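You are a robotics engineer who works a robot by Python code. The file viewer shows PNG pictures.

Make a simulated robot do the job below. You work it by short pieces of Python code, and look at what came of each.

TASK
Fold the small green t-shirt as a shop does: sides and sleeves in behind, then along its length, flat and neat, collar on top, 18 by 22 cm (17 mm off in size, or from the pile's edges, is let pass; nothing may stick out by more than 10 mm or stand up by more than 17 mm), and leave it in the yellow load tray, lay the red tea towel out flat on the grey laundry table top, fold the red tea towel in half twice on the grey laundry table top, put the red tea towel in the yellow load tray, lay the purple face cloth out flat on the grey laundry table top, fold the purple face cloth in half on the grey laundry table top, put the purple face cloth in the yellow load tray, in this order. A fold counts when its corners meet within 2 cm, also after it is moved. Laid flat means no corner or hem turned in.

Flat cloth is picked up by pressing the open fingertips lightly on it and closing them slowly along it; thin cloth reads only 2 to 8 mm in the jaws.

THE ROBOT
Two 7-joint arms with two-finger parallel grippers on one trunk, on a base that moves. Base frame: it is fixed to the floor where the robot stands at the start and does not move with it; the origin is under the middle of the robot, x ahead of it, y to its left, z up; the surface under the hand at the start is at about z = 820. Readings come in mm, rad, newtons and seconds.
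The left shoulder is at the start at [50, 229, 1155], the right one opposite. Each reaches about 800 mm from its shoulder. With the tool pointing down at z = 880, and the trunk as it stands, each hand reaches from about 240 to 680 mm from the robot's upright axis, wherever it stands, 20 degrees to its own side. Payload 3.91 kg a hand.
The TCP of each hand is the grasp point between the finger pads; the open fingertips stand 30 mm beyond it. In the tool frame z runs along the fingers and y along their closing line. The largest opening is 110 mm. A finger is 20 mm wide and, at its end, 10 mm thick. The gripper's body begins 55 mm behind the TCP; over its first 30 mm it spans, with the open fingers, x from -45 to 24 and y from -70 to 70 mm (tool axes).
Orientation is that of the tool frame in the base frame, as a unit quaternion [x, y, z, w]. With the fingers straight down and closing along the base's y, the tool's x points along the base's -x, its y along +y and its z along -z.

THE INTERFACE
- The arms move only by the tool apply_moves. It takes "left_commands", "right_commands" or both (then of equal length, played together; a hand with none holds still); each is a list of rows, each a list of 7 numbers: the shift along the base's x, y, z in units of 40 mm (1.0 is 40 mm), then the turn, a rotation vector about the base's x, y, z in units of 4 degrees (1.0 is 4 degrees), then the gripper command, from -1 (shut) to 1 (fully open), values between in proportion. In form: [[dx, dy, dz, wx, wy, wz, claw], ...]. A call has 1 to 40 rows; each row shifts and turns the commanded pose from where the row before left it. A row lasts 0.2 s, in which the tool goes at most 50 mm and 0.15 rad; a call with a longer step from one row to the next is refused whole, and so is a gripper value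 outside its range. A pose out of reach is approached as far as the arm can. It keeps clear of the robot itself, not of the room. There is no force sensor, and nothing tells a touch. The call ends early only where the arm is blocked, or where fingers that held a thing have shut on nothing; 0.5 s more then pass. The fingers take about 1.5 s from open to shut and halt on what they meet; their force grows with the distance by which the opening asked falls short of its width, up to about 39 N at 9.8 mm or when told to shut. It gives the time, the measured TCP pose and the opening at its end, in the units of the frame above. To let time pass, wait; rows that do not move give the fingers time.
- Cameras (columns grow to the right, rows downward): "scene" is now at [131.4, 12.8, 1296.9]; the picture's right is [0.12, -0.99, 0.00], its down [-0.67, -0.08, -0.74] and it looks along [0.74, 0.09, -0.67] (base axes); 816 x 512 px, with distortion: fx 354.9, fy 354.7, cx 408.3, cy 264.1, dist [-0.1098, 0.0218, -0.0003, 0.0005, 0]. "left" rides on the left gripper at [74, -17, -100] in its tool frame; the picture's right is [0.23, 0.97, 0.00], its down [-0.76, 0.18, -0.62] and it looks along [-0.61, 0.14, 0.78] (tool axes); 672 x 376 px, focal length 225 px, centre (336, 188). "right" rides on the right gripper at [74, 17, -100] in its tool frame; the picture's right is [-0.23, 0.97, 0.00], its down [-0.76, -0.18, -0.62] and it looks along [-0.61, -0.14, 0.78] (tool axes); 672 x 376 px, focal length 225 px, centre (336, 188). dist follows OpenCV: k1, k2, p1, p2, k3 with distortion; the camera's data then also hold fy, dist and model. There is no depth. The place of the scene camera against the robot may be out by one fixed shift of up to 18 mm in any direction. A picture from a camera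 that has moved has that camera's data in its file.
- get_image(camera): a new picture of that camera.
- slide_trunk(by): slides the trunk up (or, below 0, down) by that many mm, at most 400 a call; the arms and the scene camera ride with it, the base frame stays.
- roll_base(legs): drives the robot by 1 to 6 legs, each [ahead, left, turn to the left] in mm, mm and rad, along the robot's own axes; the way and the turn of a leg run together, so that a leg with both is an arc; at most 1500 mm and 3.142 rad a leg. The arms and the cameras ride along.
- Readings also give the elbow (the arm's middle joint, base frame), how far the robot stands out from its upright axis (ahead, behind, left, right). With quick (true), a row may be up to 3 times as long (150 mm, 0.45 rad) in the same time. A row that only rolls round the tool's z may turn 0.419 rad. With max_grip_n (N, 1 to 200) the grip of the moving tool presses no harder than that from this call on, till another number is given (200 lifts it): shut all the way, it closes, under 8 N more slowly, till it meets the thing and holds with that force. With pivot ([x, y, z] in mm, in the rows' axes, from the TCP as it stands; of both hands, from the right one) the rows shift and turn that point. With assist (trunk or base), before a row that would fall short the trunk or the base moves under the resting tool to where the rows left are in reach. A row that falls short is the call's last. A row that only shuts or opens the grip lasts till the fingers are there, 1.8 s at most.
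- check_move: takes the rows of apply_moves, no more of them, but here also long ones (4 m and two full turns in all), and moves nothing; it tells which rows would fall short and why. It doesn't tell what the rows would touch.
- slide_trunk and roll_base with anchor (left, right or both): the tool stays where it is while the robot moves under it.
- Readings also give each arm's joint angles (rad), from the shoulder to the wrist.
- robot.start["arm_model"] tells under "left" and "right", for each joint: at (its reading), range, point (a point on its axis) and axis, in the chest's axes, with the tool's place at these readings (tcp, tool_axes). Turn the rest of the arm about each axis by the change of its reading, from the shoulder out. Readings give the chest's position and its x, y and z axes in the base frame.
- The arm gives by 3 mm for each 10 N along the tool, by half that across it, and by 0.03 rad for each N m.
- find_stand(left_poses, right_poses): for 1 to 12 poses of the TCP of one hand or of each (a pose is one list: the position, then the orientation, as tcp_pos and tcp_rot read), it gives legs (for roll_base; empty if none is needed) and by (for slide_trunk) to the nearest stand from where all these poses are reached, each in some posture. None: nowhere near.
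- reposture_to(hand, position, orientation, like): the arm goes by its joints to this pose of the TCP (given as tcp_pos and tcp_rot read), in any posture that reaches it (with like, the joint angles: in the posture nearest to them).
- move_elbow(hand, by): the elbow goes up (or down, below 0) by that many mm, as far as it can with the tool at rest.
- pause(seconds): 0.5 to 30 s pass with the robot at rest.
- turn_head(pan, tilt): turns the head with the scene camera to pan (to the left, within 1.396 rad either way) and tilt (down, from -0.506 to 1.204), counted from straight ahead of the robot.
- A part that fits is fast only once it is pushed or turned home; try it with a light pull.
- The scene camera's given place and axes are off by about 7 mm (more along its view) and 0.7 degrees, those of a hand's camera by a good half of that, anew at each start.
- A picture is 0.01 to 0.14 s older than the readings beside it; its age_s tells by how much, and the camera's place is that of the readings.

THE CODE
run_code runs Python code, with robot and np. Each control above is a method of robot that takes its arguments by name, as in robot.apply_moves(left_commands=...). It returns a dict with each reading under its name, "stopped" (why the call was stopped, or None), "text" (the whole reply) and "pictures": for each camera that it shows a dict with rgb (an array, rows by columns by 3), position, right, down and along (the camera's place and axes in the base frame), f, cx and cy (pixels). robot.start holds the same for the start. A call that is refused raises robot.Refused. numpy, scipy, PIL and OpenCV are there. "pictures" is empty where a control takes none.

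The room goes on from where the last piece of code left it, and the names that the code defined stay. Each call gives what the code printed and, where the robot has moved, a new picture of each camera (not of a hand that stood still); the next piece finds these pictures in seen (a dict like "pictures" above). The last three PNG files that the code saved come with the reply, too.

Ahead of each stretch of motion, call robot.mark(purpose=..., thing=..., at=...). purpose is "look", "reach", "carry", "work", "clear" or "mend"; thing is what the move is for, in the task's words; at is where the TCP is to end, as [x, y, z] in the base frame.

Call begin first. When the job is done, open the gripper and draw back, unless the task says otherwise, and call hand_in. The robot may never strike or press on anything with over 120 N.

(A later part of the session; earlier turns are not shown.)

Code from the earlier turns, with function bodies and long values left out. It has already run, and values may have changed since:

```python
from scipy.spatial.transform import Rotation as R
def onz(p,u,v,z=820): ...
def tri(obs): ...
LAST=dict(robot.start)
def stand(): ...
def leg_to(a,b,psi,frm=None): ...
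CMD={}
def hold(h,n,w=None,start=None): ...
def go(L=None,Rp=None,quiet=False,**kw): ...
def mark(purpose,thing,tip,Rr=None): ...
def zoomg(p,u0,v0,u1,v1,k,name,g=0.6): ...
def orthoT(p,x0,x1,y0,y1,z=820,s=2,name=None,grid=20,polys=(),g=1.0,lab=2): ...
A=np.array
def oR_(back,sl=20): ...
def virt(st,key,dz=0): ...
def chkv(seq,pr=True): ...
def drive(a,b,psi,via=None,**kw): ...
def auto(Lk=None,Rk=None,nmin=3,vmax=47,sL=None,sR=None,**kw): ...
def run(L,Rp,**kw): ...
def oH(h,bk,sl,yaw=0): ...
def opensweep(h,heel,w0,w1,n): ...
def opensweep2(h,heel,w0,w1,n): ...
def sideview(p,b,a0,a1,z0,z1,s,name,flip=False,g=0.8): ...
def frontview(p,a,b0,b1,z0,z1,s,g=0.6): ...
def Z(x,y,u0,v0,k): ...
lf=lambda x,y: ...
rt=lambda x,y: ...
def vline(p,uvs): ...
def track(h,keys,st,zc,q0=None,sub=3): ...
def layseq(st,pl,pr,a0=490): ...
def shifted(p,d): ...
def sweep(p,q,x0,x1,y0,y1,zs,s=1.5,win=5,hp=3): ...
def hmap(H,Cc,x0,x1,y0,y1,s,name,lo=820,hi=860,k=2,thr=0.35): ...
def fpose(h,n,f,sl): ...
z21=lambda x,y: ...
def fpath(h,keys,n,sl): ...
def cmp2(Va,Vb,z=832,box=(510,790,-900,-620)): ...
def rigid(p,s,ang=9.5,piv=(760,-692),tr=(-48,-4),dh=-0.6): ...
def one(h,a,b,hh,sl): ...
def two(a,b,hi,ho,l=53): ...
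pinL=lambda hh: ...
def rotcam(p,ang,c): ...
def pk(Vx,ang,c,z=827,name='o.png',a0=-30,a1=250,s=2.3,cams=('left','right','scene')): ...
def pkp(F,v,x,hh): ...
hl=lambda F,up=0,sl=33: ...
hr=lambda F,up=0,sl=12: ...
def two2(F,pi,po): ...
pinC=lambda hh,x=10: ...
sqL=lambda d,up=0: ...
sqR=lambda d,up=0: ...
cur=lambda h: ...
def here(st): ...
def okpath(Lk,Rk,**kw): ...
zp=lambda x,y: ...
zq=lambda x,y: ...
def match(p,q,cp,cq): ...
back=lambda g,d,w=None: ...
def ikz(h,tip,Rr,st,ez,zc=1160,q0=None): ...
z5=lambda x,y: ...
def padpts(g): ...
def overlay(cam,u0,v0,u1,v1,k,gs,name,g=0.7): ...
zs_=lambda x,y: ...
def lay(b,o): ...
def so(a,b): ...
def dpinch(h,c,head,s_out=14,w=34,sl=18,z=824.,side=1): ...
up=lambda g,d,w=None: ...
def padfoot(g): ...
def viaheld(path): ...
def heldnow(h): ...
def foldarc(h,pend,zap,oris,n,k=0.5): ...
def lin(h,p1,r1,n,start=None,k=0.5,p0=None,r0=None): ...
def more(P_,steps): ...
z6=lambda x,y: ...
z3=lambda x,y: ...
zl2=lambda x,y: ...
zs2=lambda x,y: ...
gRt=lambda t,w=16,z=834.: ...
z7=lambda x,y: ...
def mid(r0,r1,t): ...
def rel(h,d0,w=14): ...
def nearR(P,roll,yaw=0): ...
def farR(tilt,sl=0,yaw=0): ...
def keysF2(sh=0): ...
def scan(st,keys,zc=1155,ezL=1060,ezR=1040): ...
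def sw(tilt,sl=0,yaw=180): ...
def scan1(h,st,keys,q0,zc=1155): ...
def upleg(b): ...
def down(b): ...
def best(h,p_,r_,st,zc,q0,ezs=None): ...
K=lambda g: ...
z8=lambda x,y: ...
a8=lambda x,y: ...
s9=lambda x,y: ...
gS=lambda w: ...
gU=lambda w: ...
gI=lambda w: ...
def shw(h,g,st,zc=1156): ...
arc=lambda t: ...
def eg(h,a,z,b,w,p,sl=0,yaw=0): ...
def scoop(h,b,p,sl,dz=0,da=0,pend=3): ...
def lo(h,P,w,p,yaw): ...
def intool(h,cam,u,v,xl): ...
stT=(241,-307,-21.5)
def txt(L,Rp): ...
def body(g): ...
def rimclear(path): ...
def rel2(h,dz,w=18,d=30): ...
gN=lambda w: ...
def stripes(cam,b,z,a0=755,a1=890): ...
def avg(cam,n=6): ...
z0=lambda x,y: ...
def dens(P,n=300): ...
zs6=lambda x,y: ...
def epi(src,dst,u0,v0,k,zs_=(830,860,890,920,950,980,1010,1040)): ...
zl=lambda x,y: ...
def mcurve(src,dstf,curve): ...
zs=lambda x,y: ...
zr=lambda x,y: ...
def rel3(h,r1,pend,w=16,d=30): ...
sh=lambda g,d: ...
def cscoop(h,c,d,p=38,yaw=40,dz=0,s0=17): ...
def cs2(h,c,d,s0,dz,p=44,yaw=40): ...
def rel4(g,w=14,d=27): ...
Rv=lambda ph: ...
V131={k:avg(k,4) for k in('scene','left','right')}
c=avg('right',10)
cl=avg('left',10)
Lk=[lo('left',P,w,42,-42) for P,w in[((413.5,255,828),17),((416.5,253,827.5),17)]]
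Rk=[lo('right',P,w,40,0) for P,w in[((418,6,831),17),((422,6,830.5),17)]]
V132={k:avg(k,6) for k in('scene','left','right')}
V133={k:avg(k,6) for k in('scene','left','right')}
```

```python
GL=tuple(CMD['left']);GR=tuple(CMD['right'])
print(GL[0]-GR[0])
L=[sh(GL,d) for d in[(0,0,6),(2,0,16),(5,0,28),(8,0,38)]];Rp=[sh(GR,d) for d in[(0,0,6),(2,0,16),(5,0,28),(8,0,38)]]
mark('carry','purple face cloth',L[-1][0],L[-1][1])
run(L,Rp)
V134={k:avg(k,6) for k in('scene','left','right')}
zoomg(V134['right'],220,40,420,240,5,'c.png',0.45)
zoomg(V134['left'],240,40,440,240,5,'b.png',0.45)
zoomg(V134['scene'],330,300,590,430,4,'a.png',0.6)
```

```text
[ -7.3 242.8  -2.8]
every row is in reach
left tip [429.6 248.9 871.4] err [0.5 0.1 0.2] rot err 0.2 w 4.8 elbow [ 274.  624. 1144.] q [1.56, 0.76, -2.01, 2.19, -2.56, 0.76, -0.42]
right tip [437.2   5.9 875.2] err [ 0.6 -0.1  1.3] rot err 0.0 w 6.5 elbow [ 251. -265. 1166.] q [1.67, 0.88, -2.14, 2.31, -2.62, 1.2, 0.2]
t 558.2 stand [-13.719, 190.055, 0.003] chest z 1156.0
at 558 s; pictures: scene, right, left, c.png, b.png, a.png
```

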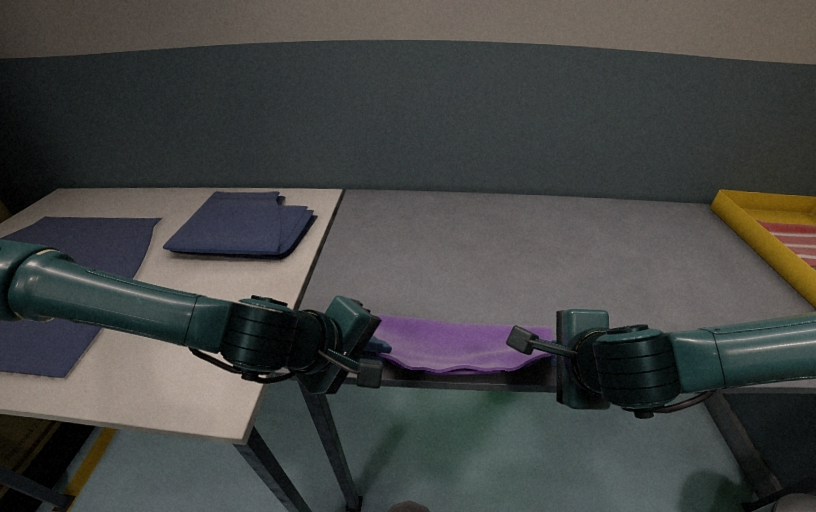

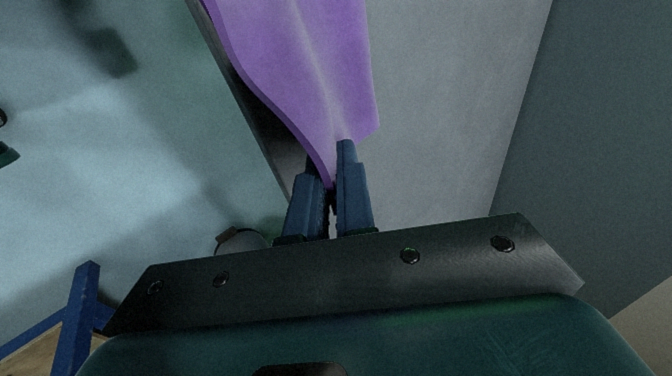

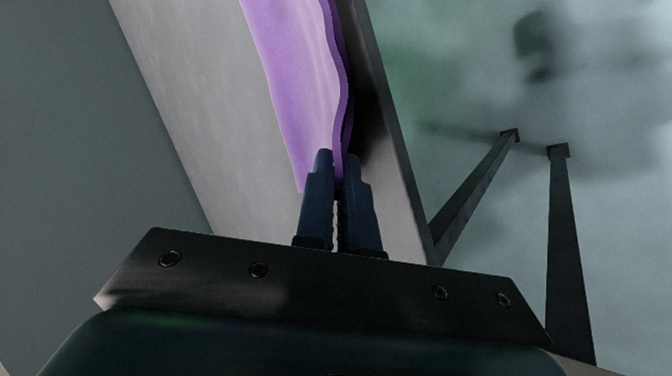

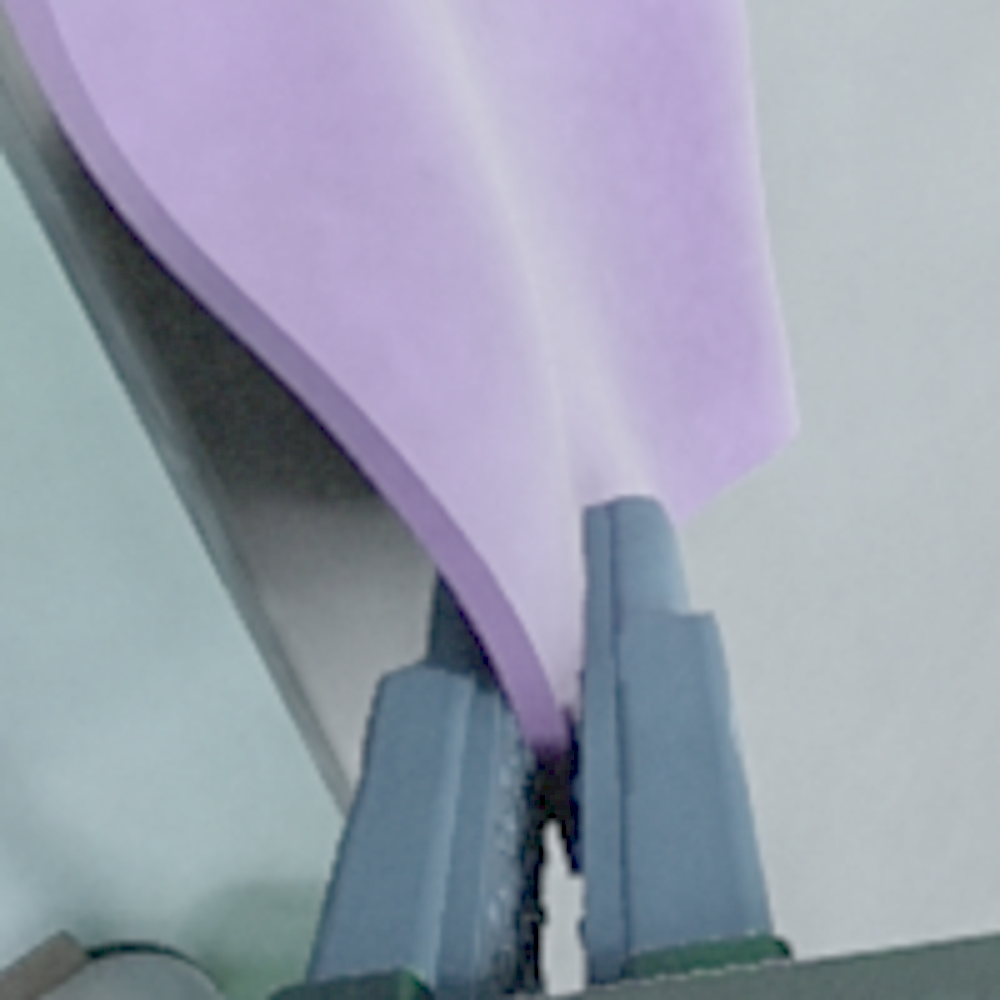

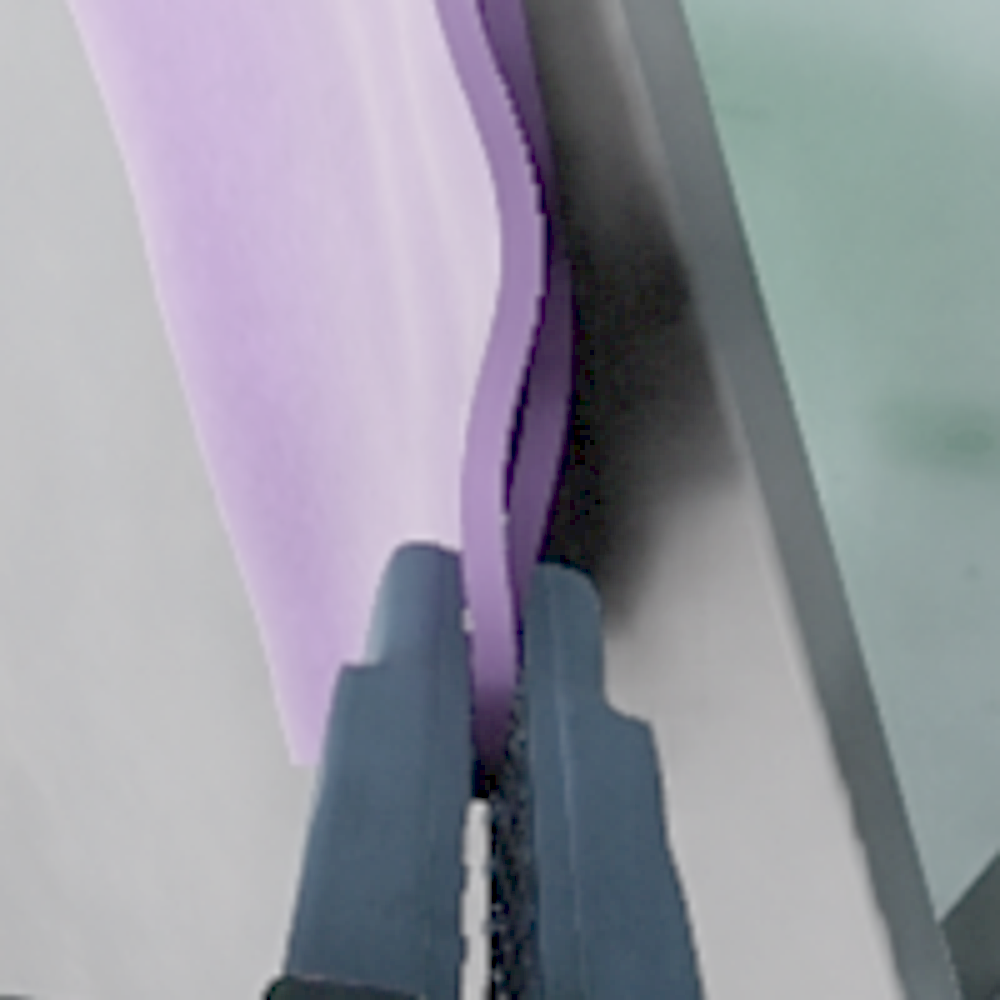

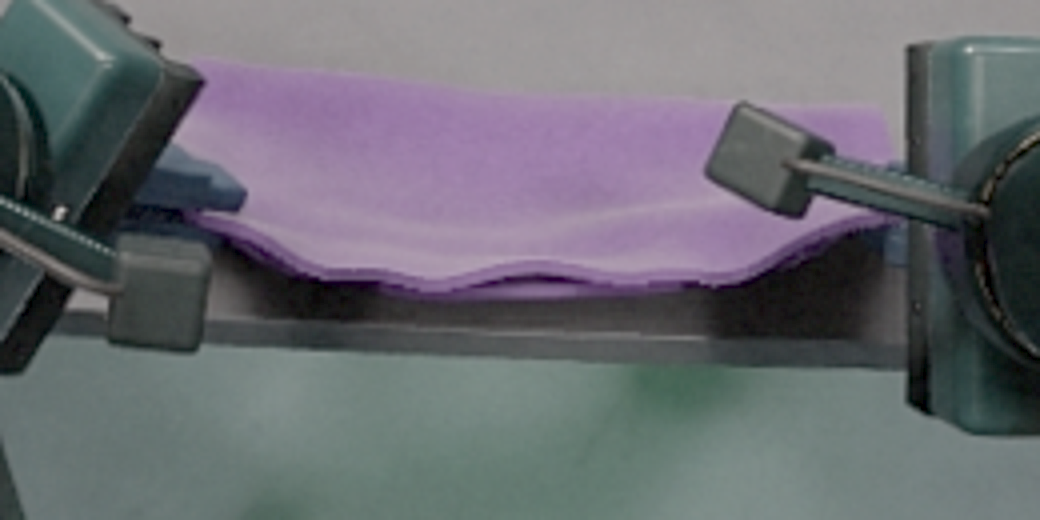

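```python
def pair(a,z,rl,rr,bl=-651,sp=254,da=3):
    b=bl-0.028*(a-830)
    return (A([a,b,z],float),rl,0),(A([a+da,b-sp,z+3],float),rr,0)
rL0=oH('left',-62,25,-20);rR0=oH('right',-66,0,-3)
rL1=oH('left',-35,0,-42);rR1=oH('right',-38,0,-3)
CL,CR=pair(872,1010,rL0,rR0)
seq=[(872,1010,0),(878,975,0),(874,950,0.05),(860,928,.2),(840,905,.4),(820,885,.6),(802,868,.8),(790,857,1)]
PL=[];PR=[]
for a,z,t in seq:
    l,r=pair(a,z,mid(rL0,rL1,t),mid(rR0,rR1,t));PL.append(l);PR.append(r)
print(chkv([(stT,l,r) for l,r in zip(PL,PR)],pr=False)[:600])
print(rimclear(PL));print(rimclear(PR))
cl,cr=virt(stT,CL),virt(stT,CR)
print(cl[0].round(),cr[0].round())
l0,r0=CMD['left'],CMD['right']
m1=((l0[0]+[25,-2,60]),mid(l0[1],cl[1],.15),0);m1r=((r0[0]+[25,-8,60]),mid(r0[1],cr[1],.15),0)
m2=((l0[0]+[75,-25,118]),mid(l0[1],cl[1],.45),0);m2r=((r0[0]+[95,-33,118]),mid(r0[1],cr[1],.45),0)
L,Rp=auto([m1,m2,cl],[m1r,m2r,cr],nmin=16)
print(len(L),txt(L,Rp))
print([int(np.linalg.norm(l[0]-r[0])) for l,r in zip(L,Rp)])
print([l[0].round().astype(int).tolist() for l in L])
```

```text
every row is in reach
[(975, 1015), (940, 980), (918, 957), (906, 942), (895, 927), (888, 916), (884, 900), (886, 897)]
[(983, 983), (948, 948), (926, 926), (912, 912), (899, 899), (890, 890), (884, 884), (883, 883)]
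[ 700.  102. 1010.] [ 797. -133. 1013.]
16 every row is in reach
[244, 245, 248, 252, 254, 256, 257, 258, 258, 258, 258, 257, 256, 255, 254, 254]
[[433, 249, 884], [439, 248, 900], [448, 248, 919], [459, 246, 939], [473, 240, 961], [490, 231, 981], [510, 221, 991], [532, 209, 996], [555, 196, 1000], [579, 181, 1003], [604, 166, 1006], [628, 151, 1008], [650, 136, 1009], [671, 122, 1010], [688, 111, 1010], [700, 102, 1010]]
at 558 s; pictures: scene
```

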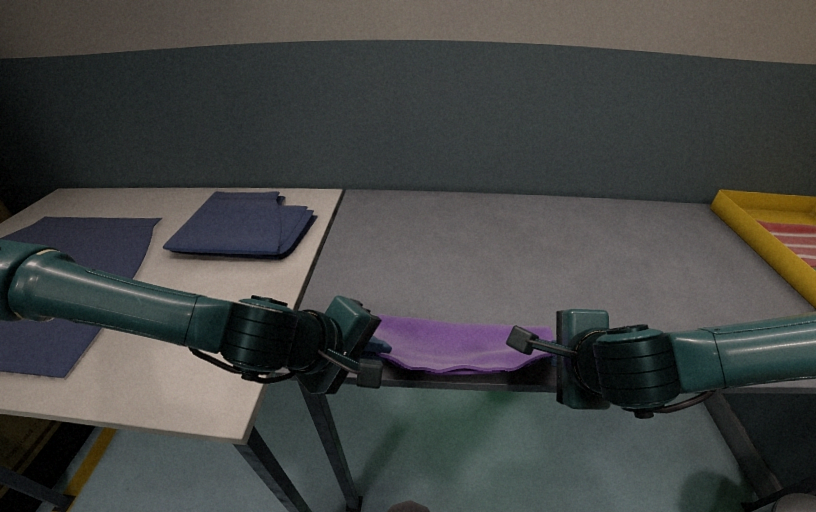

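```python
CL,CR=pair(872,1010,rL0,rR0,bl=-655,sp=248)
cl,cr=virt(stT,CL),virt(stT,CR)
L,Rp=auto([m1,m2,cl],[m1r,m2r,cr],nmin=16)
Rp2=[]
for i,(l,r) in enumerate(zip(L,Rp)):
    d=r[0]-l[0];s=min(243+i*1.0,248.03);Rp2.append((l[0]+d/np.linalg.norm(d)*s,r[1],0))
L=[(l[0],l[1],0) for l in L]
mark('carry','purple face cloth',cl[0],cl[1])
run(L,Rp2)
V135={k:avg(k,4) for k in('scene','left','right')}
zoomg(V135['scene'],380,130,640,330,4,'a.png',0.6)
```

```text
every row is in reach
left tip [ 702.    98.5 1010.2] err [ 0.4 -0.1  0.2] rot err 0.2 w 4.8 elbow [ 349.  427. 1142.] q [1.53, 0.08, -1.69, 1.09, -2.52, 0.62, -0.22]
right tip [ 797.2 -130.3 1013. ] err [ 1.2  0.5 -0. ] rot err 0.2 w 6.5 elbow [ 307. -192. 1127.] q [1.46, 0.59, -1.51, 0.64, -0.99, 0.43, -2.27]
t 562.4 stand [-13.818, 190.066, 0.003] chest z 1156.1
at 564 s; pictures: scene, right, left, a.png
```

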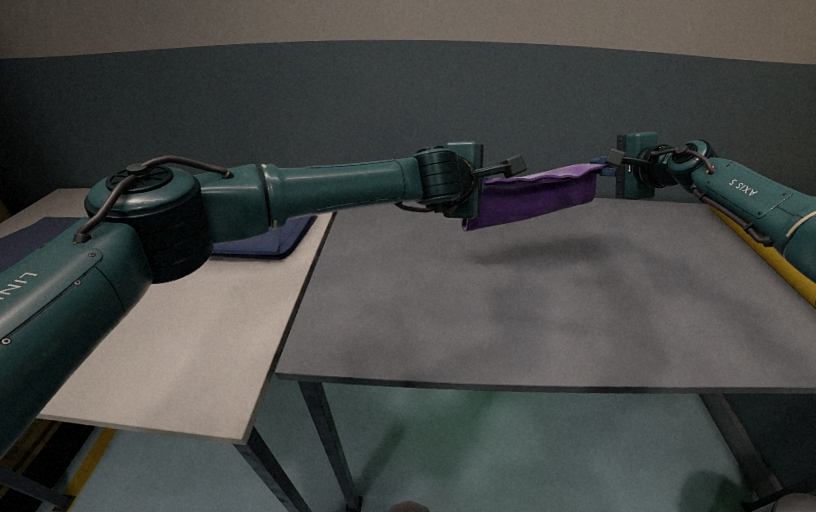

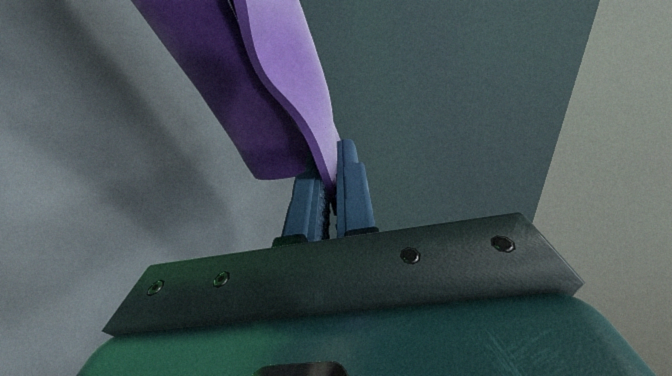

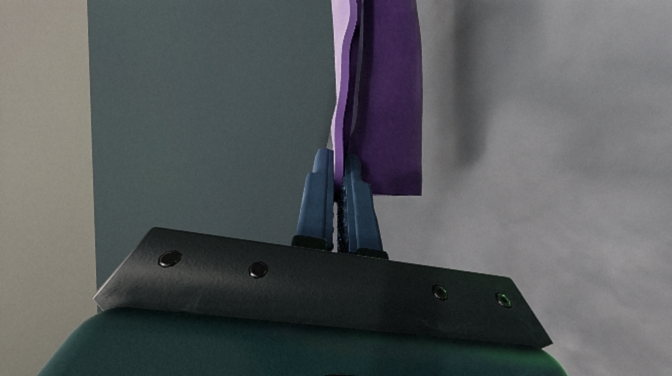

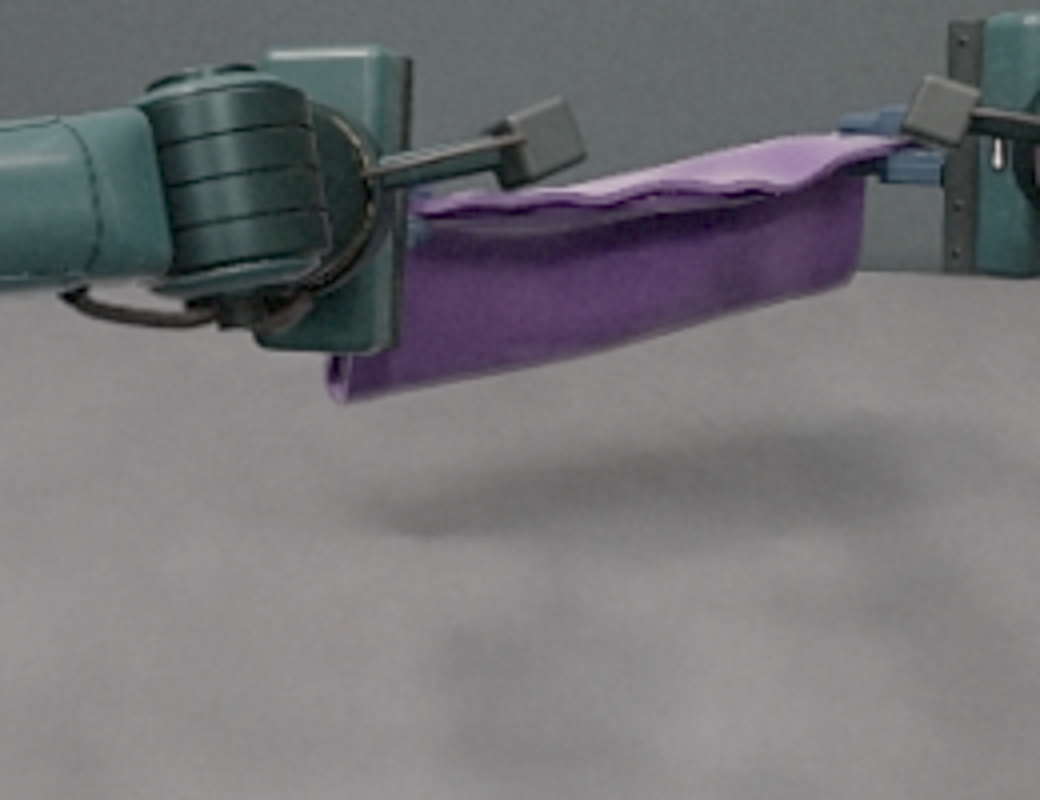

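```python
XL,e=tri([(V135['left'],421,195),(V135['scene'],*Z(345,402,380,130,4))]);print(XL,e)
XR,e=tri([(V135['right'],256,179),(V135['scene'],*Z(850,283,380,130,4))]);print(XR,e)
def toT(P):
    a,b,ps=stand();Rr=R.from_euler('z',np.radians(stT[2])-ps);return Rr.apply(A(P)-[a,b,0])+[stT[0],stT[1],0]
print(toT(XL),toT(XR),toT(CMD['left'][0]),toT(CMD['right'][0]))
PL=[];PR=[]
for a,z,t in seq:
    l,r=pair(a,z,mid(rL0,rL1,t),mid(rR0,rR1,t),bl=-655,sp=248);PL.append(l);PR.append(r)
print(chkv([(stT,l,r) for l,r in zip(PL,PR)],pr=False)[:600])
print({k:LAST[k] for k in LAST if 'stand' in k or 'out' in k})
print(leg_to(stT[0],stT[1],np.radians(stT[2]),None))
```

```text
[705.4 117.4 902. ] [array([ 0.3, -0.2]), array([-0.1, -0.1])]
[ 807.6 -160.1  926.6] [array([-1. ,  3.4]), array([-1.4, -0.6])]
[ 882.5 -640.2  902. ] [ 875.  -935.7  926.6] [ 872.1 -656.2 1010. ] [ 875.1 -904.2 1013. ]
every row is in reach
{'stands out': [820.0, 300.0, 300.0, 450.0], "left joints allow a turn about the tool's z of": [3.84, -3.84], "right joints allow a turn about the tool's z of": [5.934, -0.698]}
[344.4492388388527, -443.9686071986423, -0.3782457891787809]
at 564 s; pictures: scene
```

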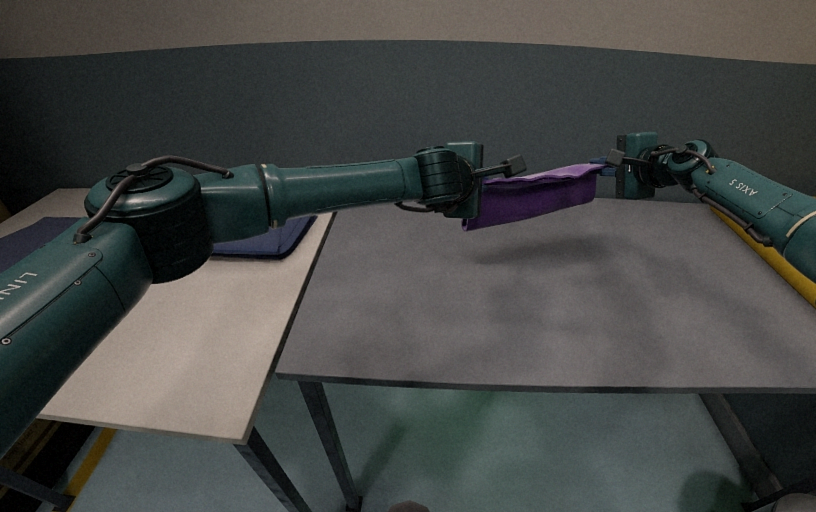

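```python
mark('carry','purple face cloth',CL[0],CL[1])
r=drive(*stT);print(r.get('stopped'))
for h in('left','right'): CMD[h][2]=0
V136={k:avg(k,4) for k in('scene','left','right')}
orthoT(V136['scene'],440,1060,-1020,-540,z=832,s=1.8,g=0.7,name='a.png')
```

```text
left tip [ 868.3 -662.5 1010. ] err [0. 0. 0.] rot err 0.0 w 4.8 elbow [ 663. -225. 1141.] q [1.53, 0.08, -1.69, 1.09, -2.53, 0.62, -0.21]
right tip [ 870.6 -910.1 1013.7] err [0. 0. 0.] rot err 0.0 w 6.5 elbow [ 392. -785. 1127.] q [1.46, 0.59, -1.51, 0.65, -0.99, 0.43, -2.27]
t 568.1 stand [242.923, -311.953, -0.384] chest z 1156.0
None
at 569 s; pictures: scene, right, left, a.png
```

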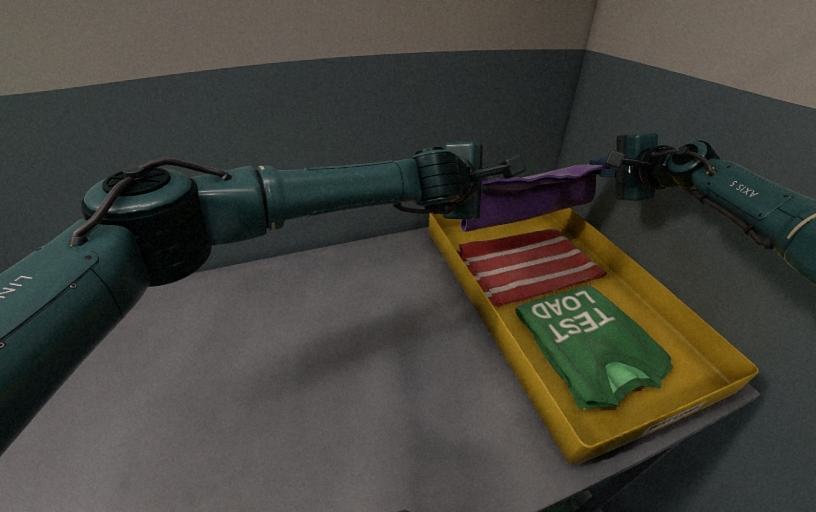

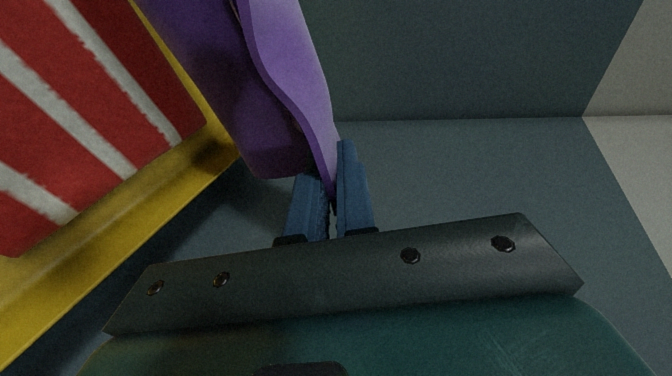

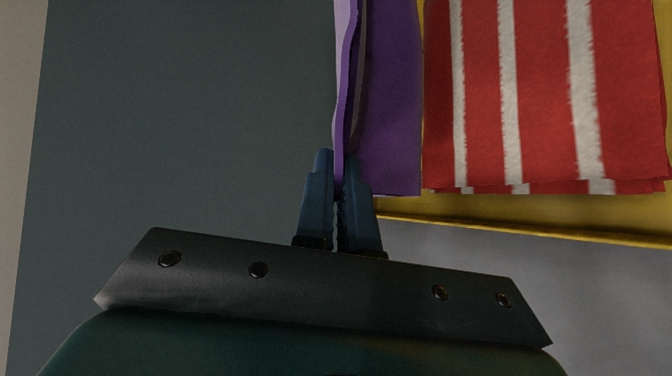

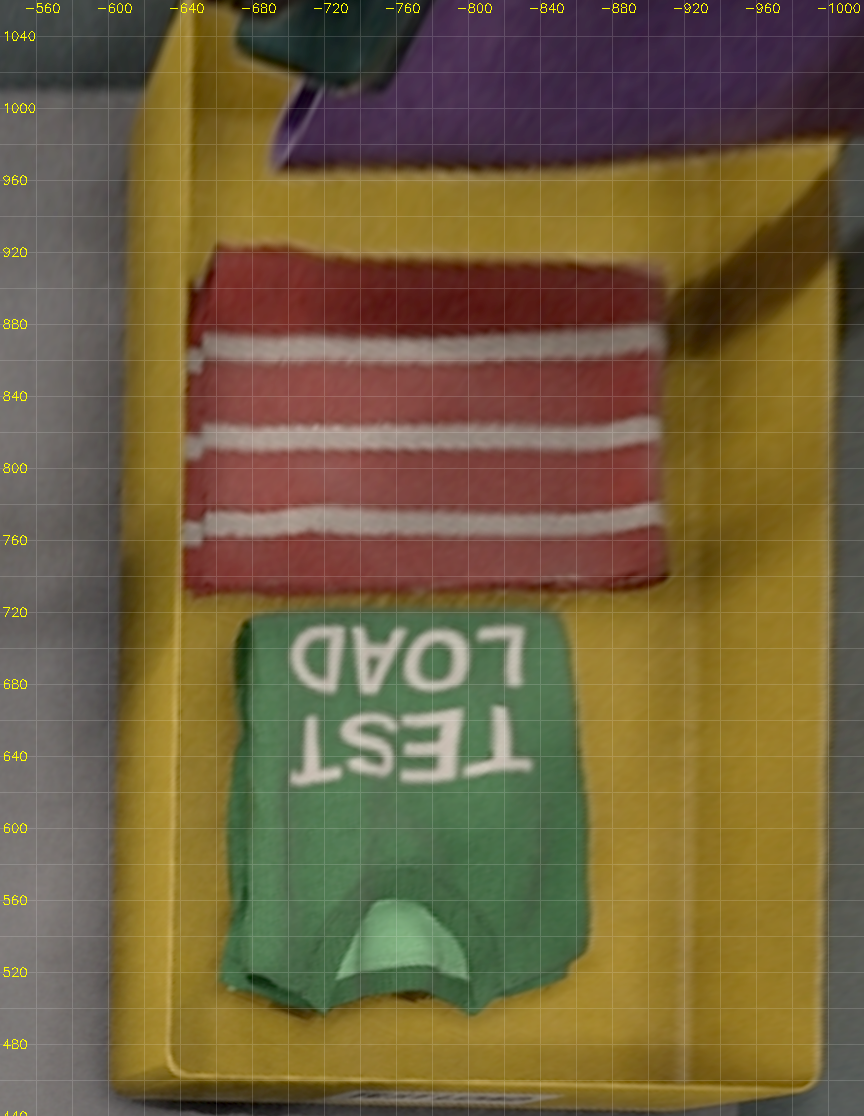

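```python
zoomg(V136['left'],320,100,672,300,3,'b.png',0.6)
zoomg(V136['right'],0,0,360,376,3,'c.png',0.5)
orthoT(V136['scene'],640,1060,-1020,-540,z=871,s=2,g=0.7,name='a.png')
XL,e=tri([(V136['left'],421,195),(V136['scene'],466,231)]);print(XL,e)
print('left rim',[onz(V136['left'],u,v,z=871).round(1) for u,v in[(400,216),(520,229),(660,243)]])
print('towel L',[onz(V136['left'],u,v,z=z).round(1) for u,v,z in[(424,188,845),(666,180,832),(664,191,826)]])
print('towel R',[onz(V136['right'],u,v,z=z).round(1) for u,v,z in[(206,123,845),(15,257,835)]])
```

```text
[ 879.7 -647.7  898.7] [array([ 0.9, -0.6]), array([-0.4, -0.3])]
left rim [array([ 928.4, -623.3,  871. ]), array([ 811.8, -619.9,  871. ]), array([ 749. , -618.7,  871. ])]
towel L [array([ 912.6, -657.8,  845. ]), array([ 744.7, -656.3,  832. ]), array([ 745.7, -649.4,  826. ])]
towel R [array([ 912.4, -905.3,  845. ]), array([ 750.3, -910.3,  835. ])]
at 569 s; pictures: b.png, c.png, a.png
```

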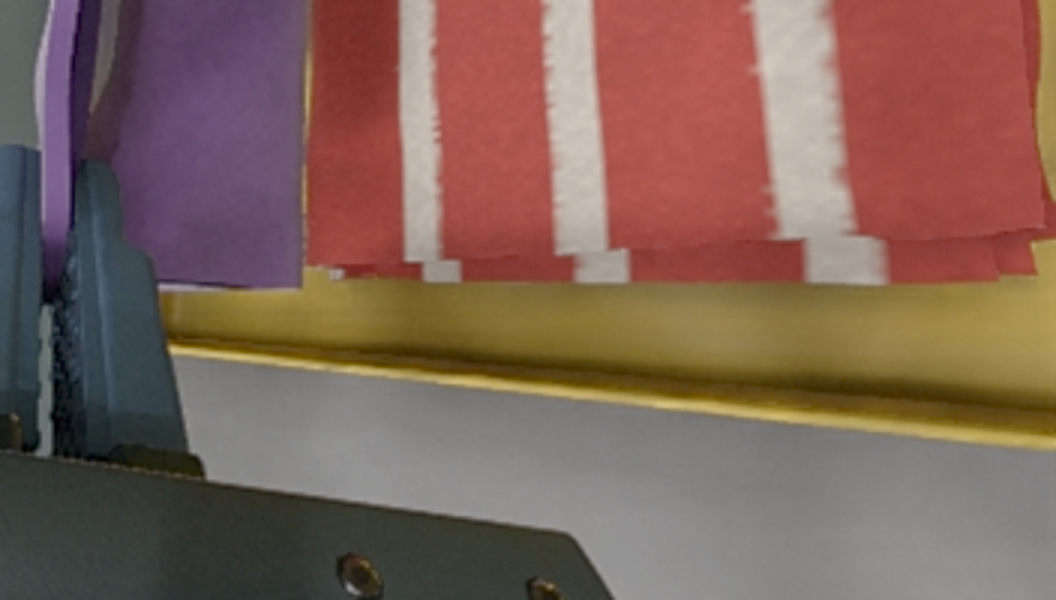

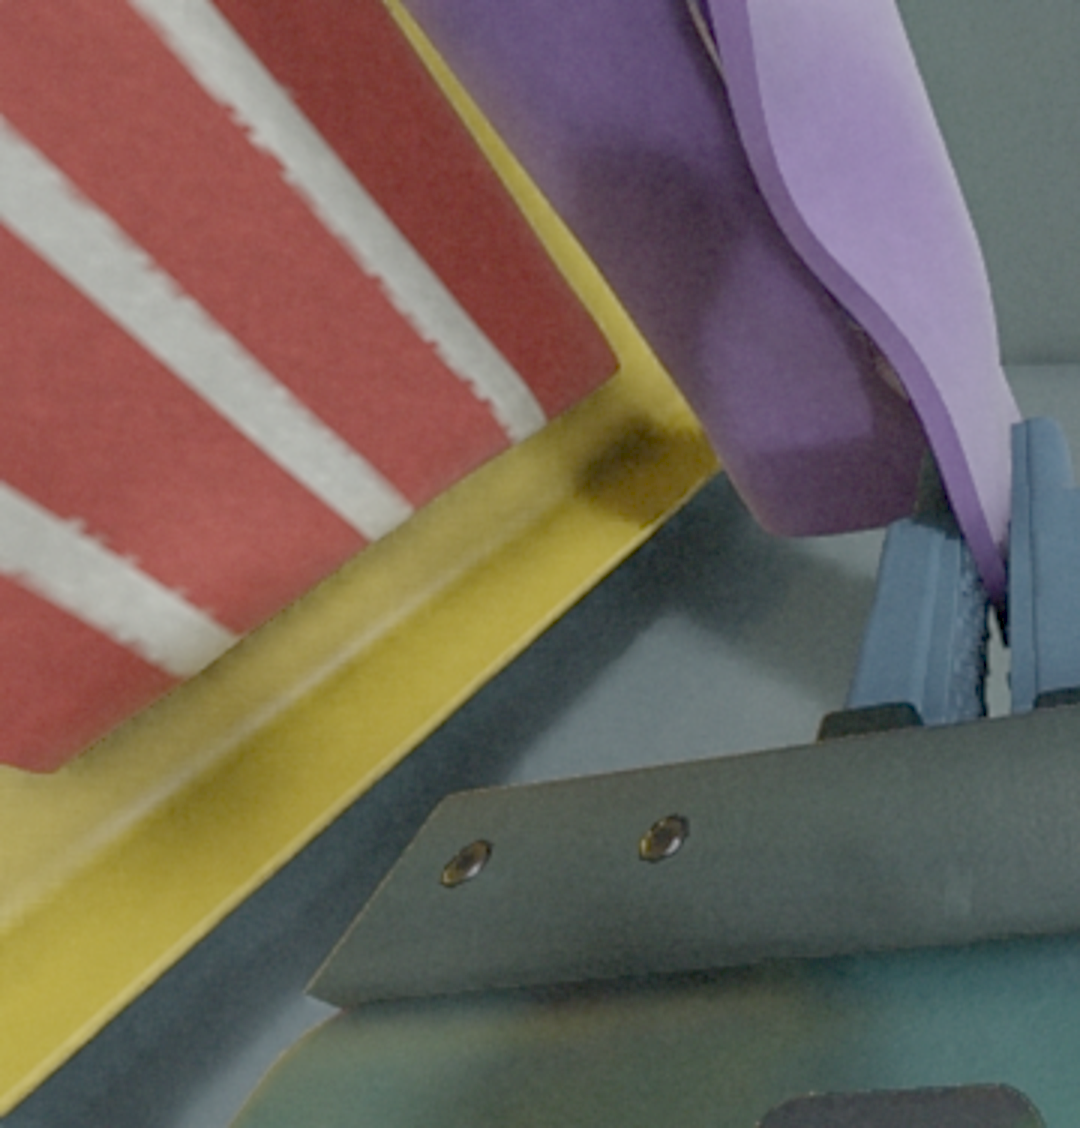

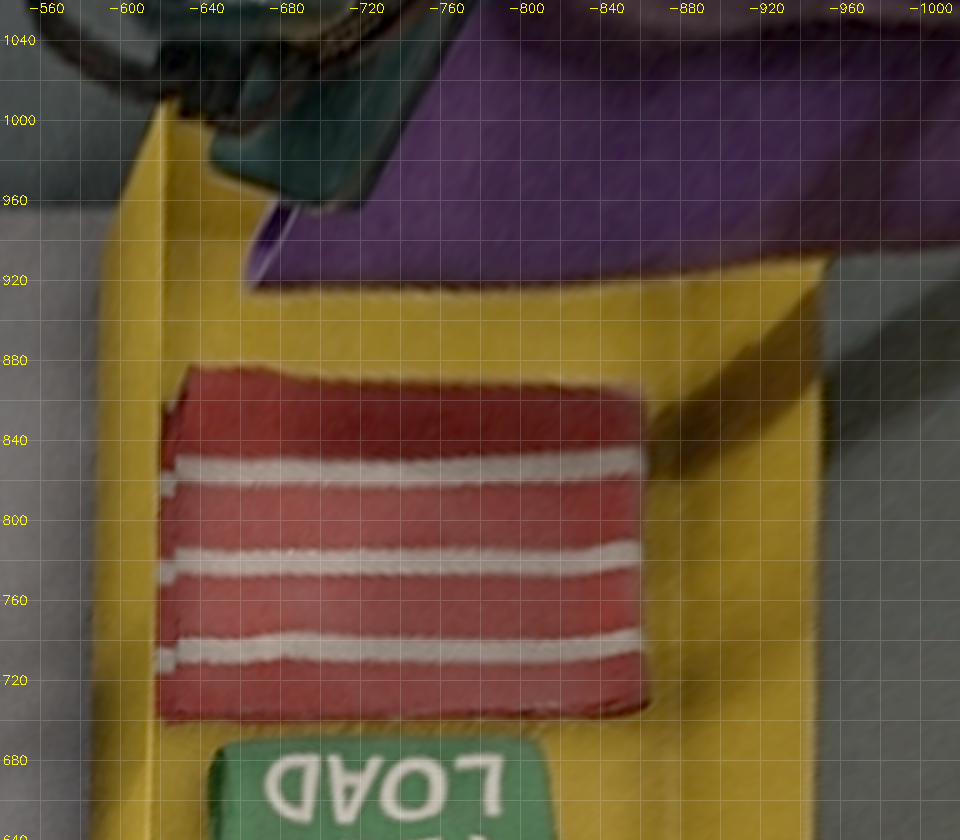

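```python
print('right rim',[onz(V136['right'],u/3,v/3,z=871).round(1) for u,v in[(715,468),(400,758),(10,1105)]])
def fing(g):
    p_,r_,w=g;w=max(w,6);o=[]
    for s in np.arange(0,86,4):
        t=10 if s<15 else 15+0.14*(s-15);hw=10 if s<15 else 11+0.04*(s-15)
        for sg in(-1,1):
            for x in(-hw,hw):
                for y in(0,t): o.append([x,sg*(w/2+y),-s])
    return p_+r_.apply(o)
def wallgap(path):
    o=[]
    for g in path:
        P=np.vstack([fing(g),body(g)]);bl=-619.5-(P[:,0]-810)*0.027;br=-948-(P[:,0]-810)*0.027
        d=np.minimum(np.hypot(np.maximum(np.abs(P[:,1]-bl)-2.5,0),np.maximum(P[:,2]-872,0)),np.hypot(np.maximum(np.abs(P[:,1]-br)-2.5,0),np.maximum(P[:,2]-873,0)))
        o.append((int(d.min()),int(fing(g)[:,2].min())))
    return o
rL1=oH('left',-33,0,-35);rR1=oH('right',-36,0,-3)
seq=[(885,998,0),(897,978,0),(899,958,0.02),(889,939,.14),(870,919,.32),(848,899,.52),(826,881,.72),(808,866,.9),(796,855,1)]
PL=[];PR=[]
for a,z,t in seq:
    l,r=pair(a,z,mid(rL0,rL1,t),mid(rR0,rR1,t),bl=-656,sp=248,da=3);PL.append(l);PR.append(sh(r,(0,0,-3)))
print(wallgap(PL));print(wallgap(PR))
L,Rp=auto(PL,PR,nmin=14)
print(len(L),txt(L,Rp))
print([l[0].round().astype(int).tolist() for l in L])
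print([int(np.linalg.norm(l[0]-r[0])) for l,r in zip(L,Rp)])
```

```text
right rim [array([ 906.6, -943. ,  871. ]), array([ 783.3, -943.4,  871. ]), array([ 708.8, -941.8,  871. ])]
[(104, 984), (84, 964), (66, 944), (54, 926), (41, 907), (25, 888), (13, 871), (7, 858), (3, 847)]
[(95, 986), (75, 966), (56, 946), (44, 927), (34, 908), (26, 888), (19, 871), (15, 857), (9, 847)]
14 right hand would fall short: row 3, 4 (row 3: joint 4 at its end (1 is at the shoulder); short by 6.0 mm and 0.0 rad; another posture of the arm reach
[[877, -659, 1005], [888, -658, 995], [897, -658, 978], [899, -658, 958], [892, -658, 942], [880, -657, 929], [868, -657, 917], [855, -657, 905], [842, -656, 894], [829, -656, 884], [818, -656, 875], [809, -655, 867], [801, -655, 860], [796, -655, 855]]
[248, 247, 247, 248, 248, 248, 248, 248, 248, 248, 248, 248, 248, 248]
at 569 s; pictures: scene
```

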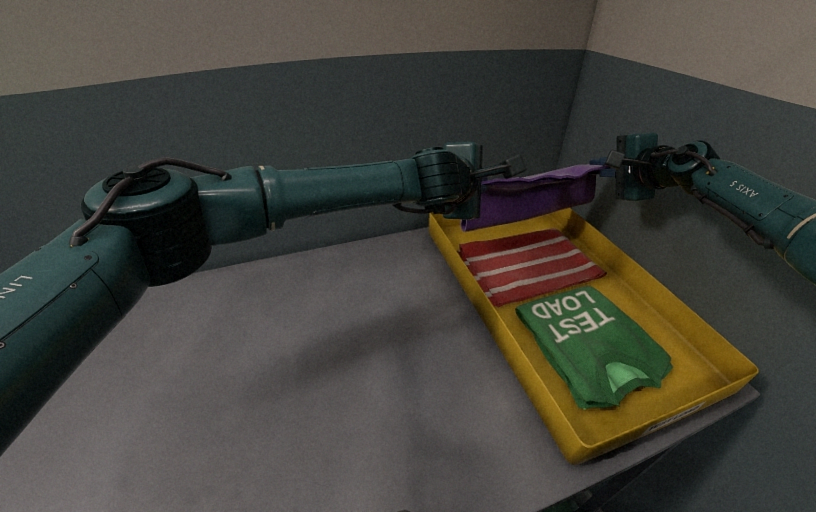

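```python
rL1=oH('left',-32,0,-32);rR1=oH('right',-36,0,-3);rR0b=oH('right',-68,0,-3)
seq=[(880,998,0),(890,978,0),(891,958,0.0),(883,939,.12),(866,919,.3),(845,899,.5),(823,881,.72),(805,866,.9),(793,855,1)]
PL=[];PR=[]
for a,z,t in seq:
    l,r=pair(a,z,mid(rL0,rL1,t),mid(rR0b,rR1,t),bl=-655.5,sp=244.5,da=2);PL.append(l);PR.append(sh(r,(0,0,-3)))
L,Rp=auto(PL,PR,nmin=14)
t=txt(L,Rp);print(len(L),t);print(wallgap(L));print(wallgap(Rp))
print([l[0].round().astype(int).tolist() for l in L])
if 'every row' in t:
    LL,RR=L,Rp
    mark('carry','purple face cloth',LL[-1][0],LL[-1][1])
    run(LL[:7],RR[:7])
    V137={k:avg(k,4) for k in('scene','left','right')}
    zoomg(V137['scene'],420,150,660,330,4,'a.png',0.6)
```

```text
14 every row is in reach
[(109, 989), (98, 978), (81, 961), (63, 940), (54, 926), (47, 914), (37, 902), (28, 891), (20, 881), (14, 873), (10, 865), (8, 858), (6, 852), (4, 848)]
[(103, 995), (91, 985), (75, 969), (53, 947), (42, 931), (35, 917), (30, 905), (25, 893), (21, 883), (19, 874), (17, 865), (15, 858), (12, 852), (10, 847)]
[[876, -658, 1003], [884, -657, 992], [890, -657, 975], [891, -657, 954], [883, -657, 940], [873, -657, 927], [861, -656, 914], [849, -656, 903], [837, -656, 892], [825, -655, 883], [815, -655, 874], [806, -655, 867], [798, -655, 860], [793, -654, 855]]
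every row is in reach
left tip [ 860.7 -656.   913.9] err [-0.7  0.4 -0.3] rot err 0.2 w 4.8 elbow [ 648. -254. 1113.] q [1.44, -0.02, -1.76, 0.93, -2.35, 0.66, -0.36]
right tip [ 865.5 -901.6  916.5] err [-0.  -0.6  0.1] rot err 0.1 w 6.5 elbow [ 419. -755. 1092.] q [1.34, 0.46, -1.45, 0.43, -1.0, 0.51, -2.37]
t 571.5 stand [243.0, -312.163, -0.384] chest z 1156.3
at 572 s; pictures: scene, right, left, a.png
```

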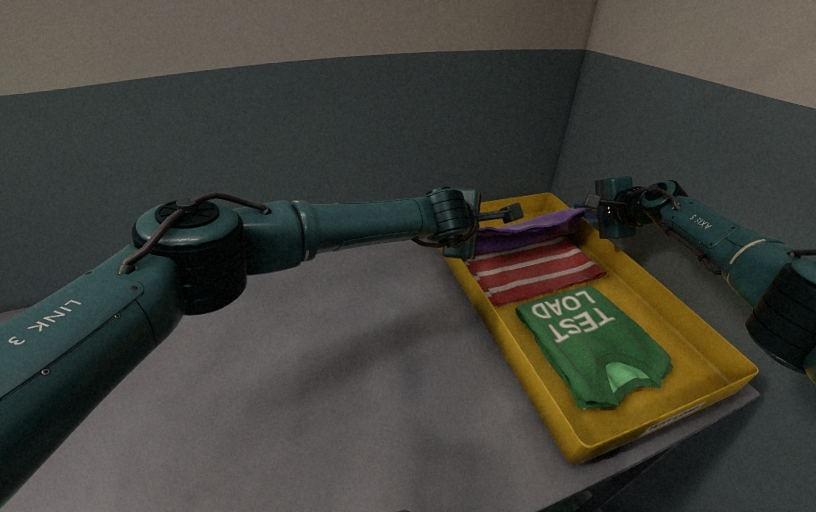

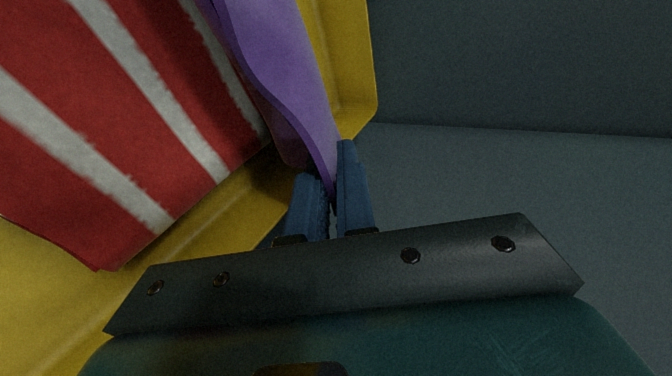

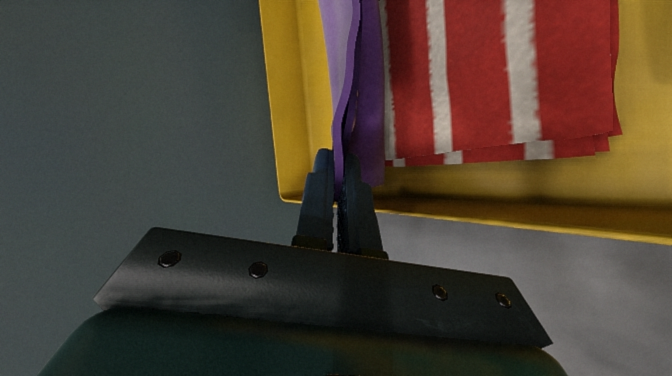

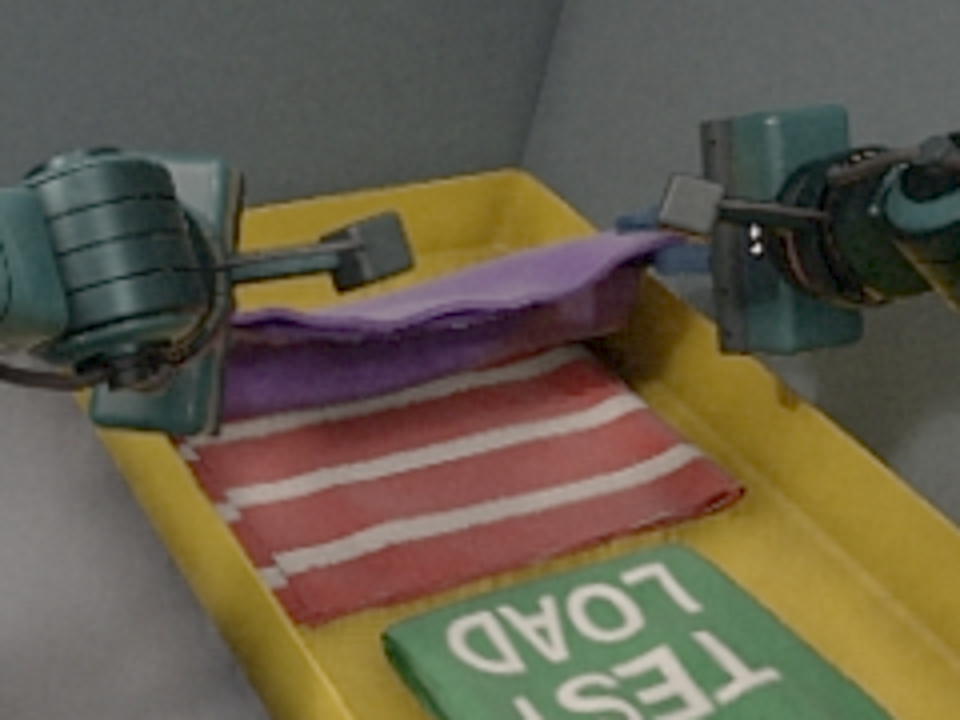

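```python
cl=avg('left',8);cr=avg('right',8)
zoomg(cl,290,0,470,230,4,'b.png',0.45)
zoomg(cr,170,0,380,230,4,'c.png',0.4)
for z in(835,840,845,850,860): print(z,onz(cl,384,185,z=z).round(1),onz(cl,380,10,z=z).round(1),onz(cr,283,163,z=z).round(1),onz(V137['scene'],*Z(620,332,420,150,4),z=z).round(1),onz(V137['scene'],*Z(300,405,420,150,4),z=z).round(1))
print(cl['position'],cr['position'])
```

```text
835 [ 882.5 -634.   835. ] [ 871.7 -786.7  835. ] [ 884.2 -935.   835. ] [ 877.6 -937.6  835. ] [ 874.2 -721.   835. ]
840 [ 878.8 -634.5  840. ] [ 868.4 -783.   840. ] [ 880.8 -931.7  840. ] [ 872.  -931.3  840. ] [ 868.7 -717.1  840. ]
845 [ 875.2 -635.1  845. ] [ 865.  -779.2  845. ] [ 877.5 -928.4  845. ] [ 866.4 -925.   845. ] [ 863.1 -713.2  845. ]
850 [ 871.5 -635.6  850. ] [ 861.6 -775.4  850. ] [ 874.1 -925.   850. ] [ 860.9 -918.7  850. ] [ 857.6 -709.2  850. ]
860 [ 864.2 -636.7  860. ] [ 854.9 -767.9  860. ] [ 867.3 -918.4  860. ] [ 849.7 -906.1  860. ] [ 846.5 -701.3  860. ]
[ 752.8 -653.  1012.2] [ 774.1 -826.7  998. ]
at 572 s; pictures: b.png, c.png
```

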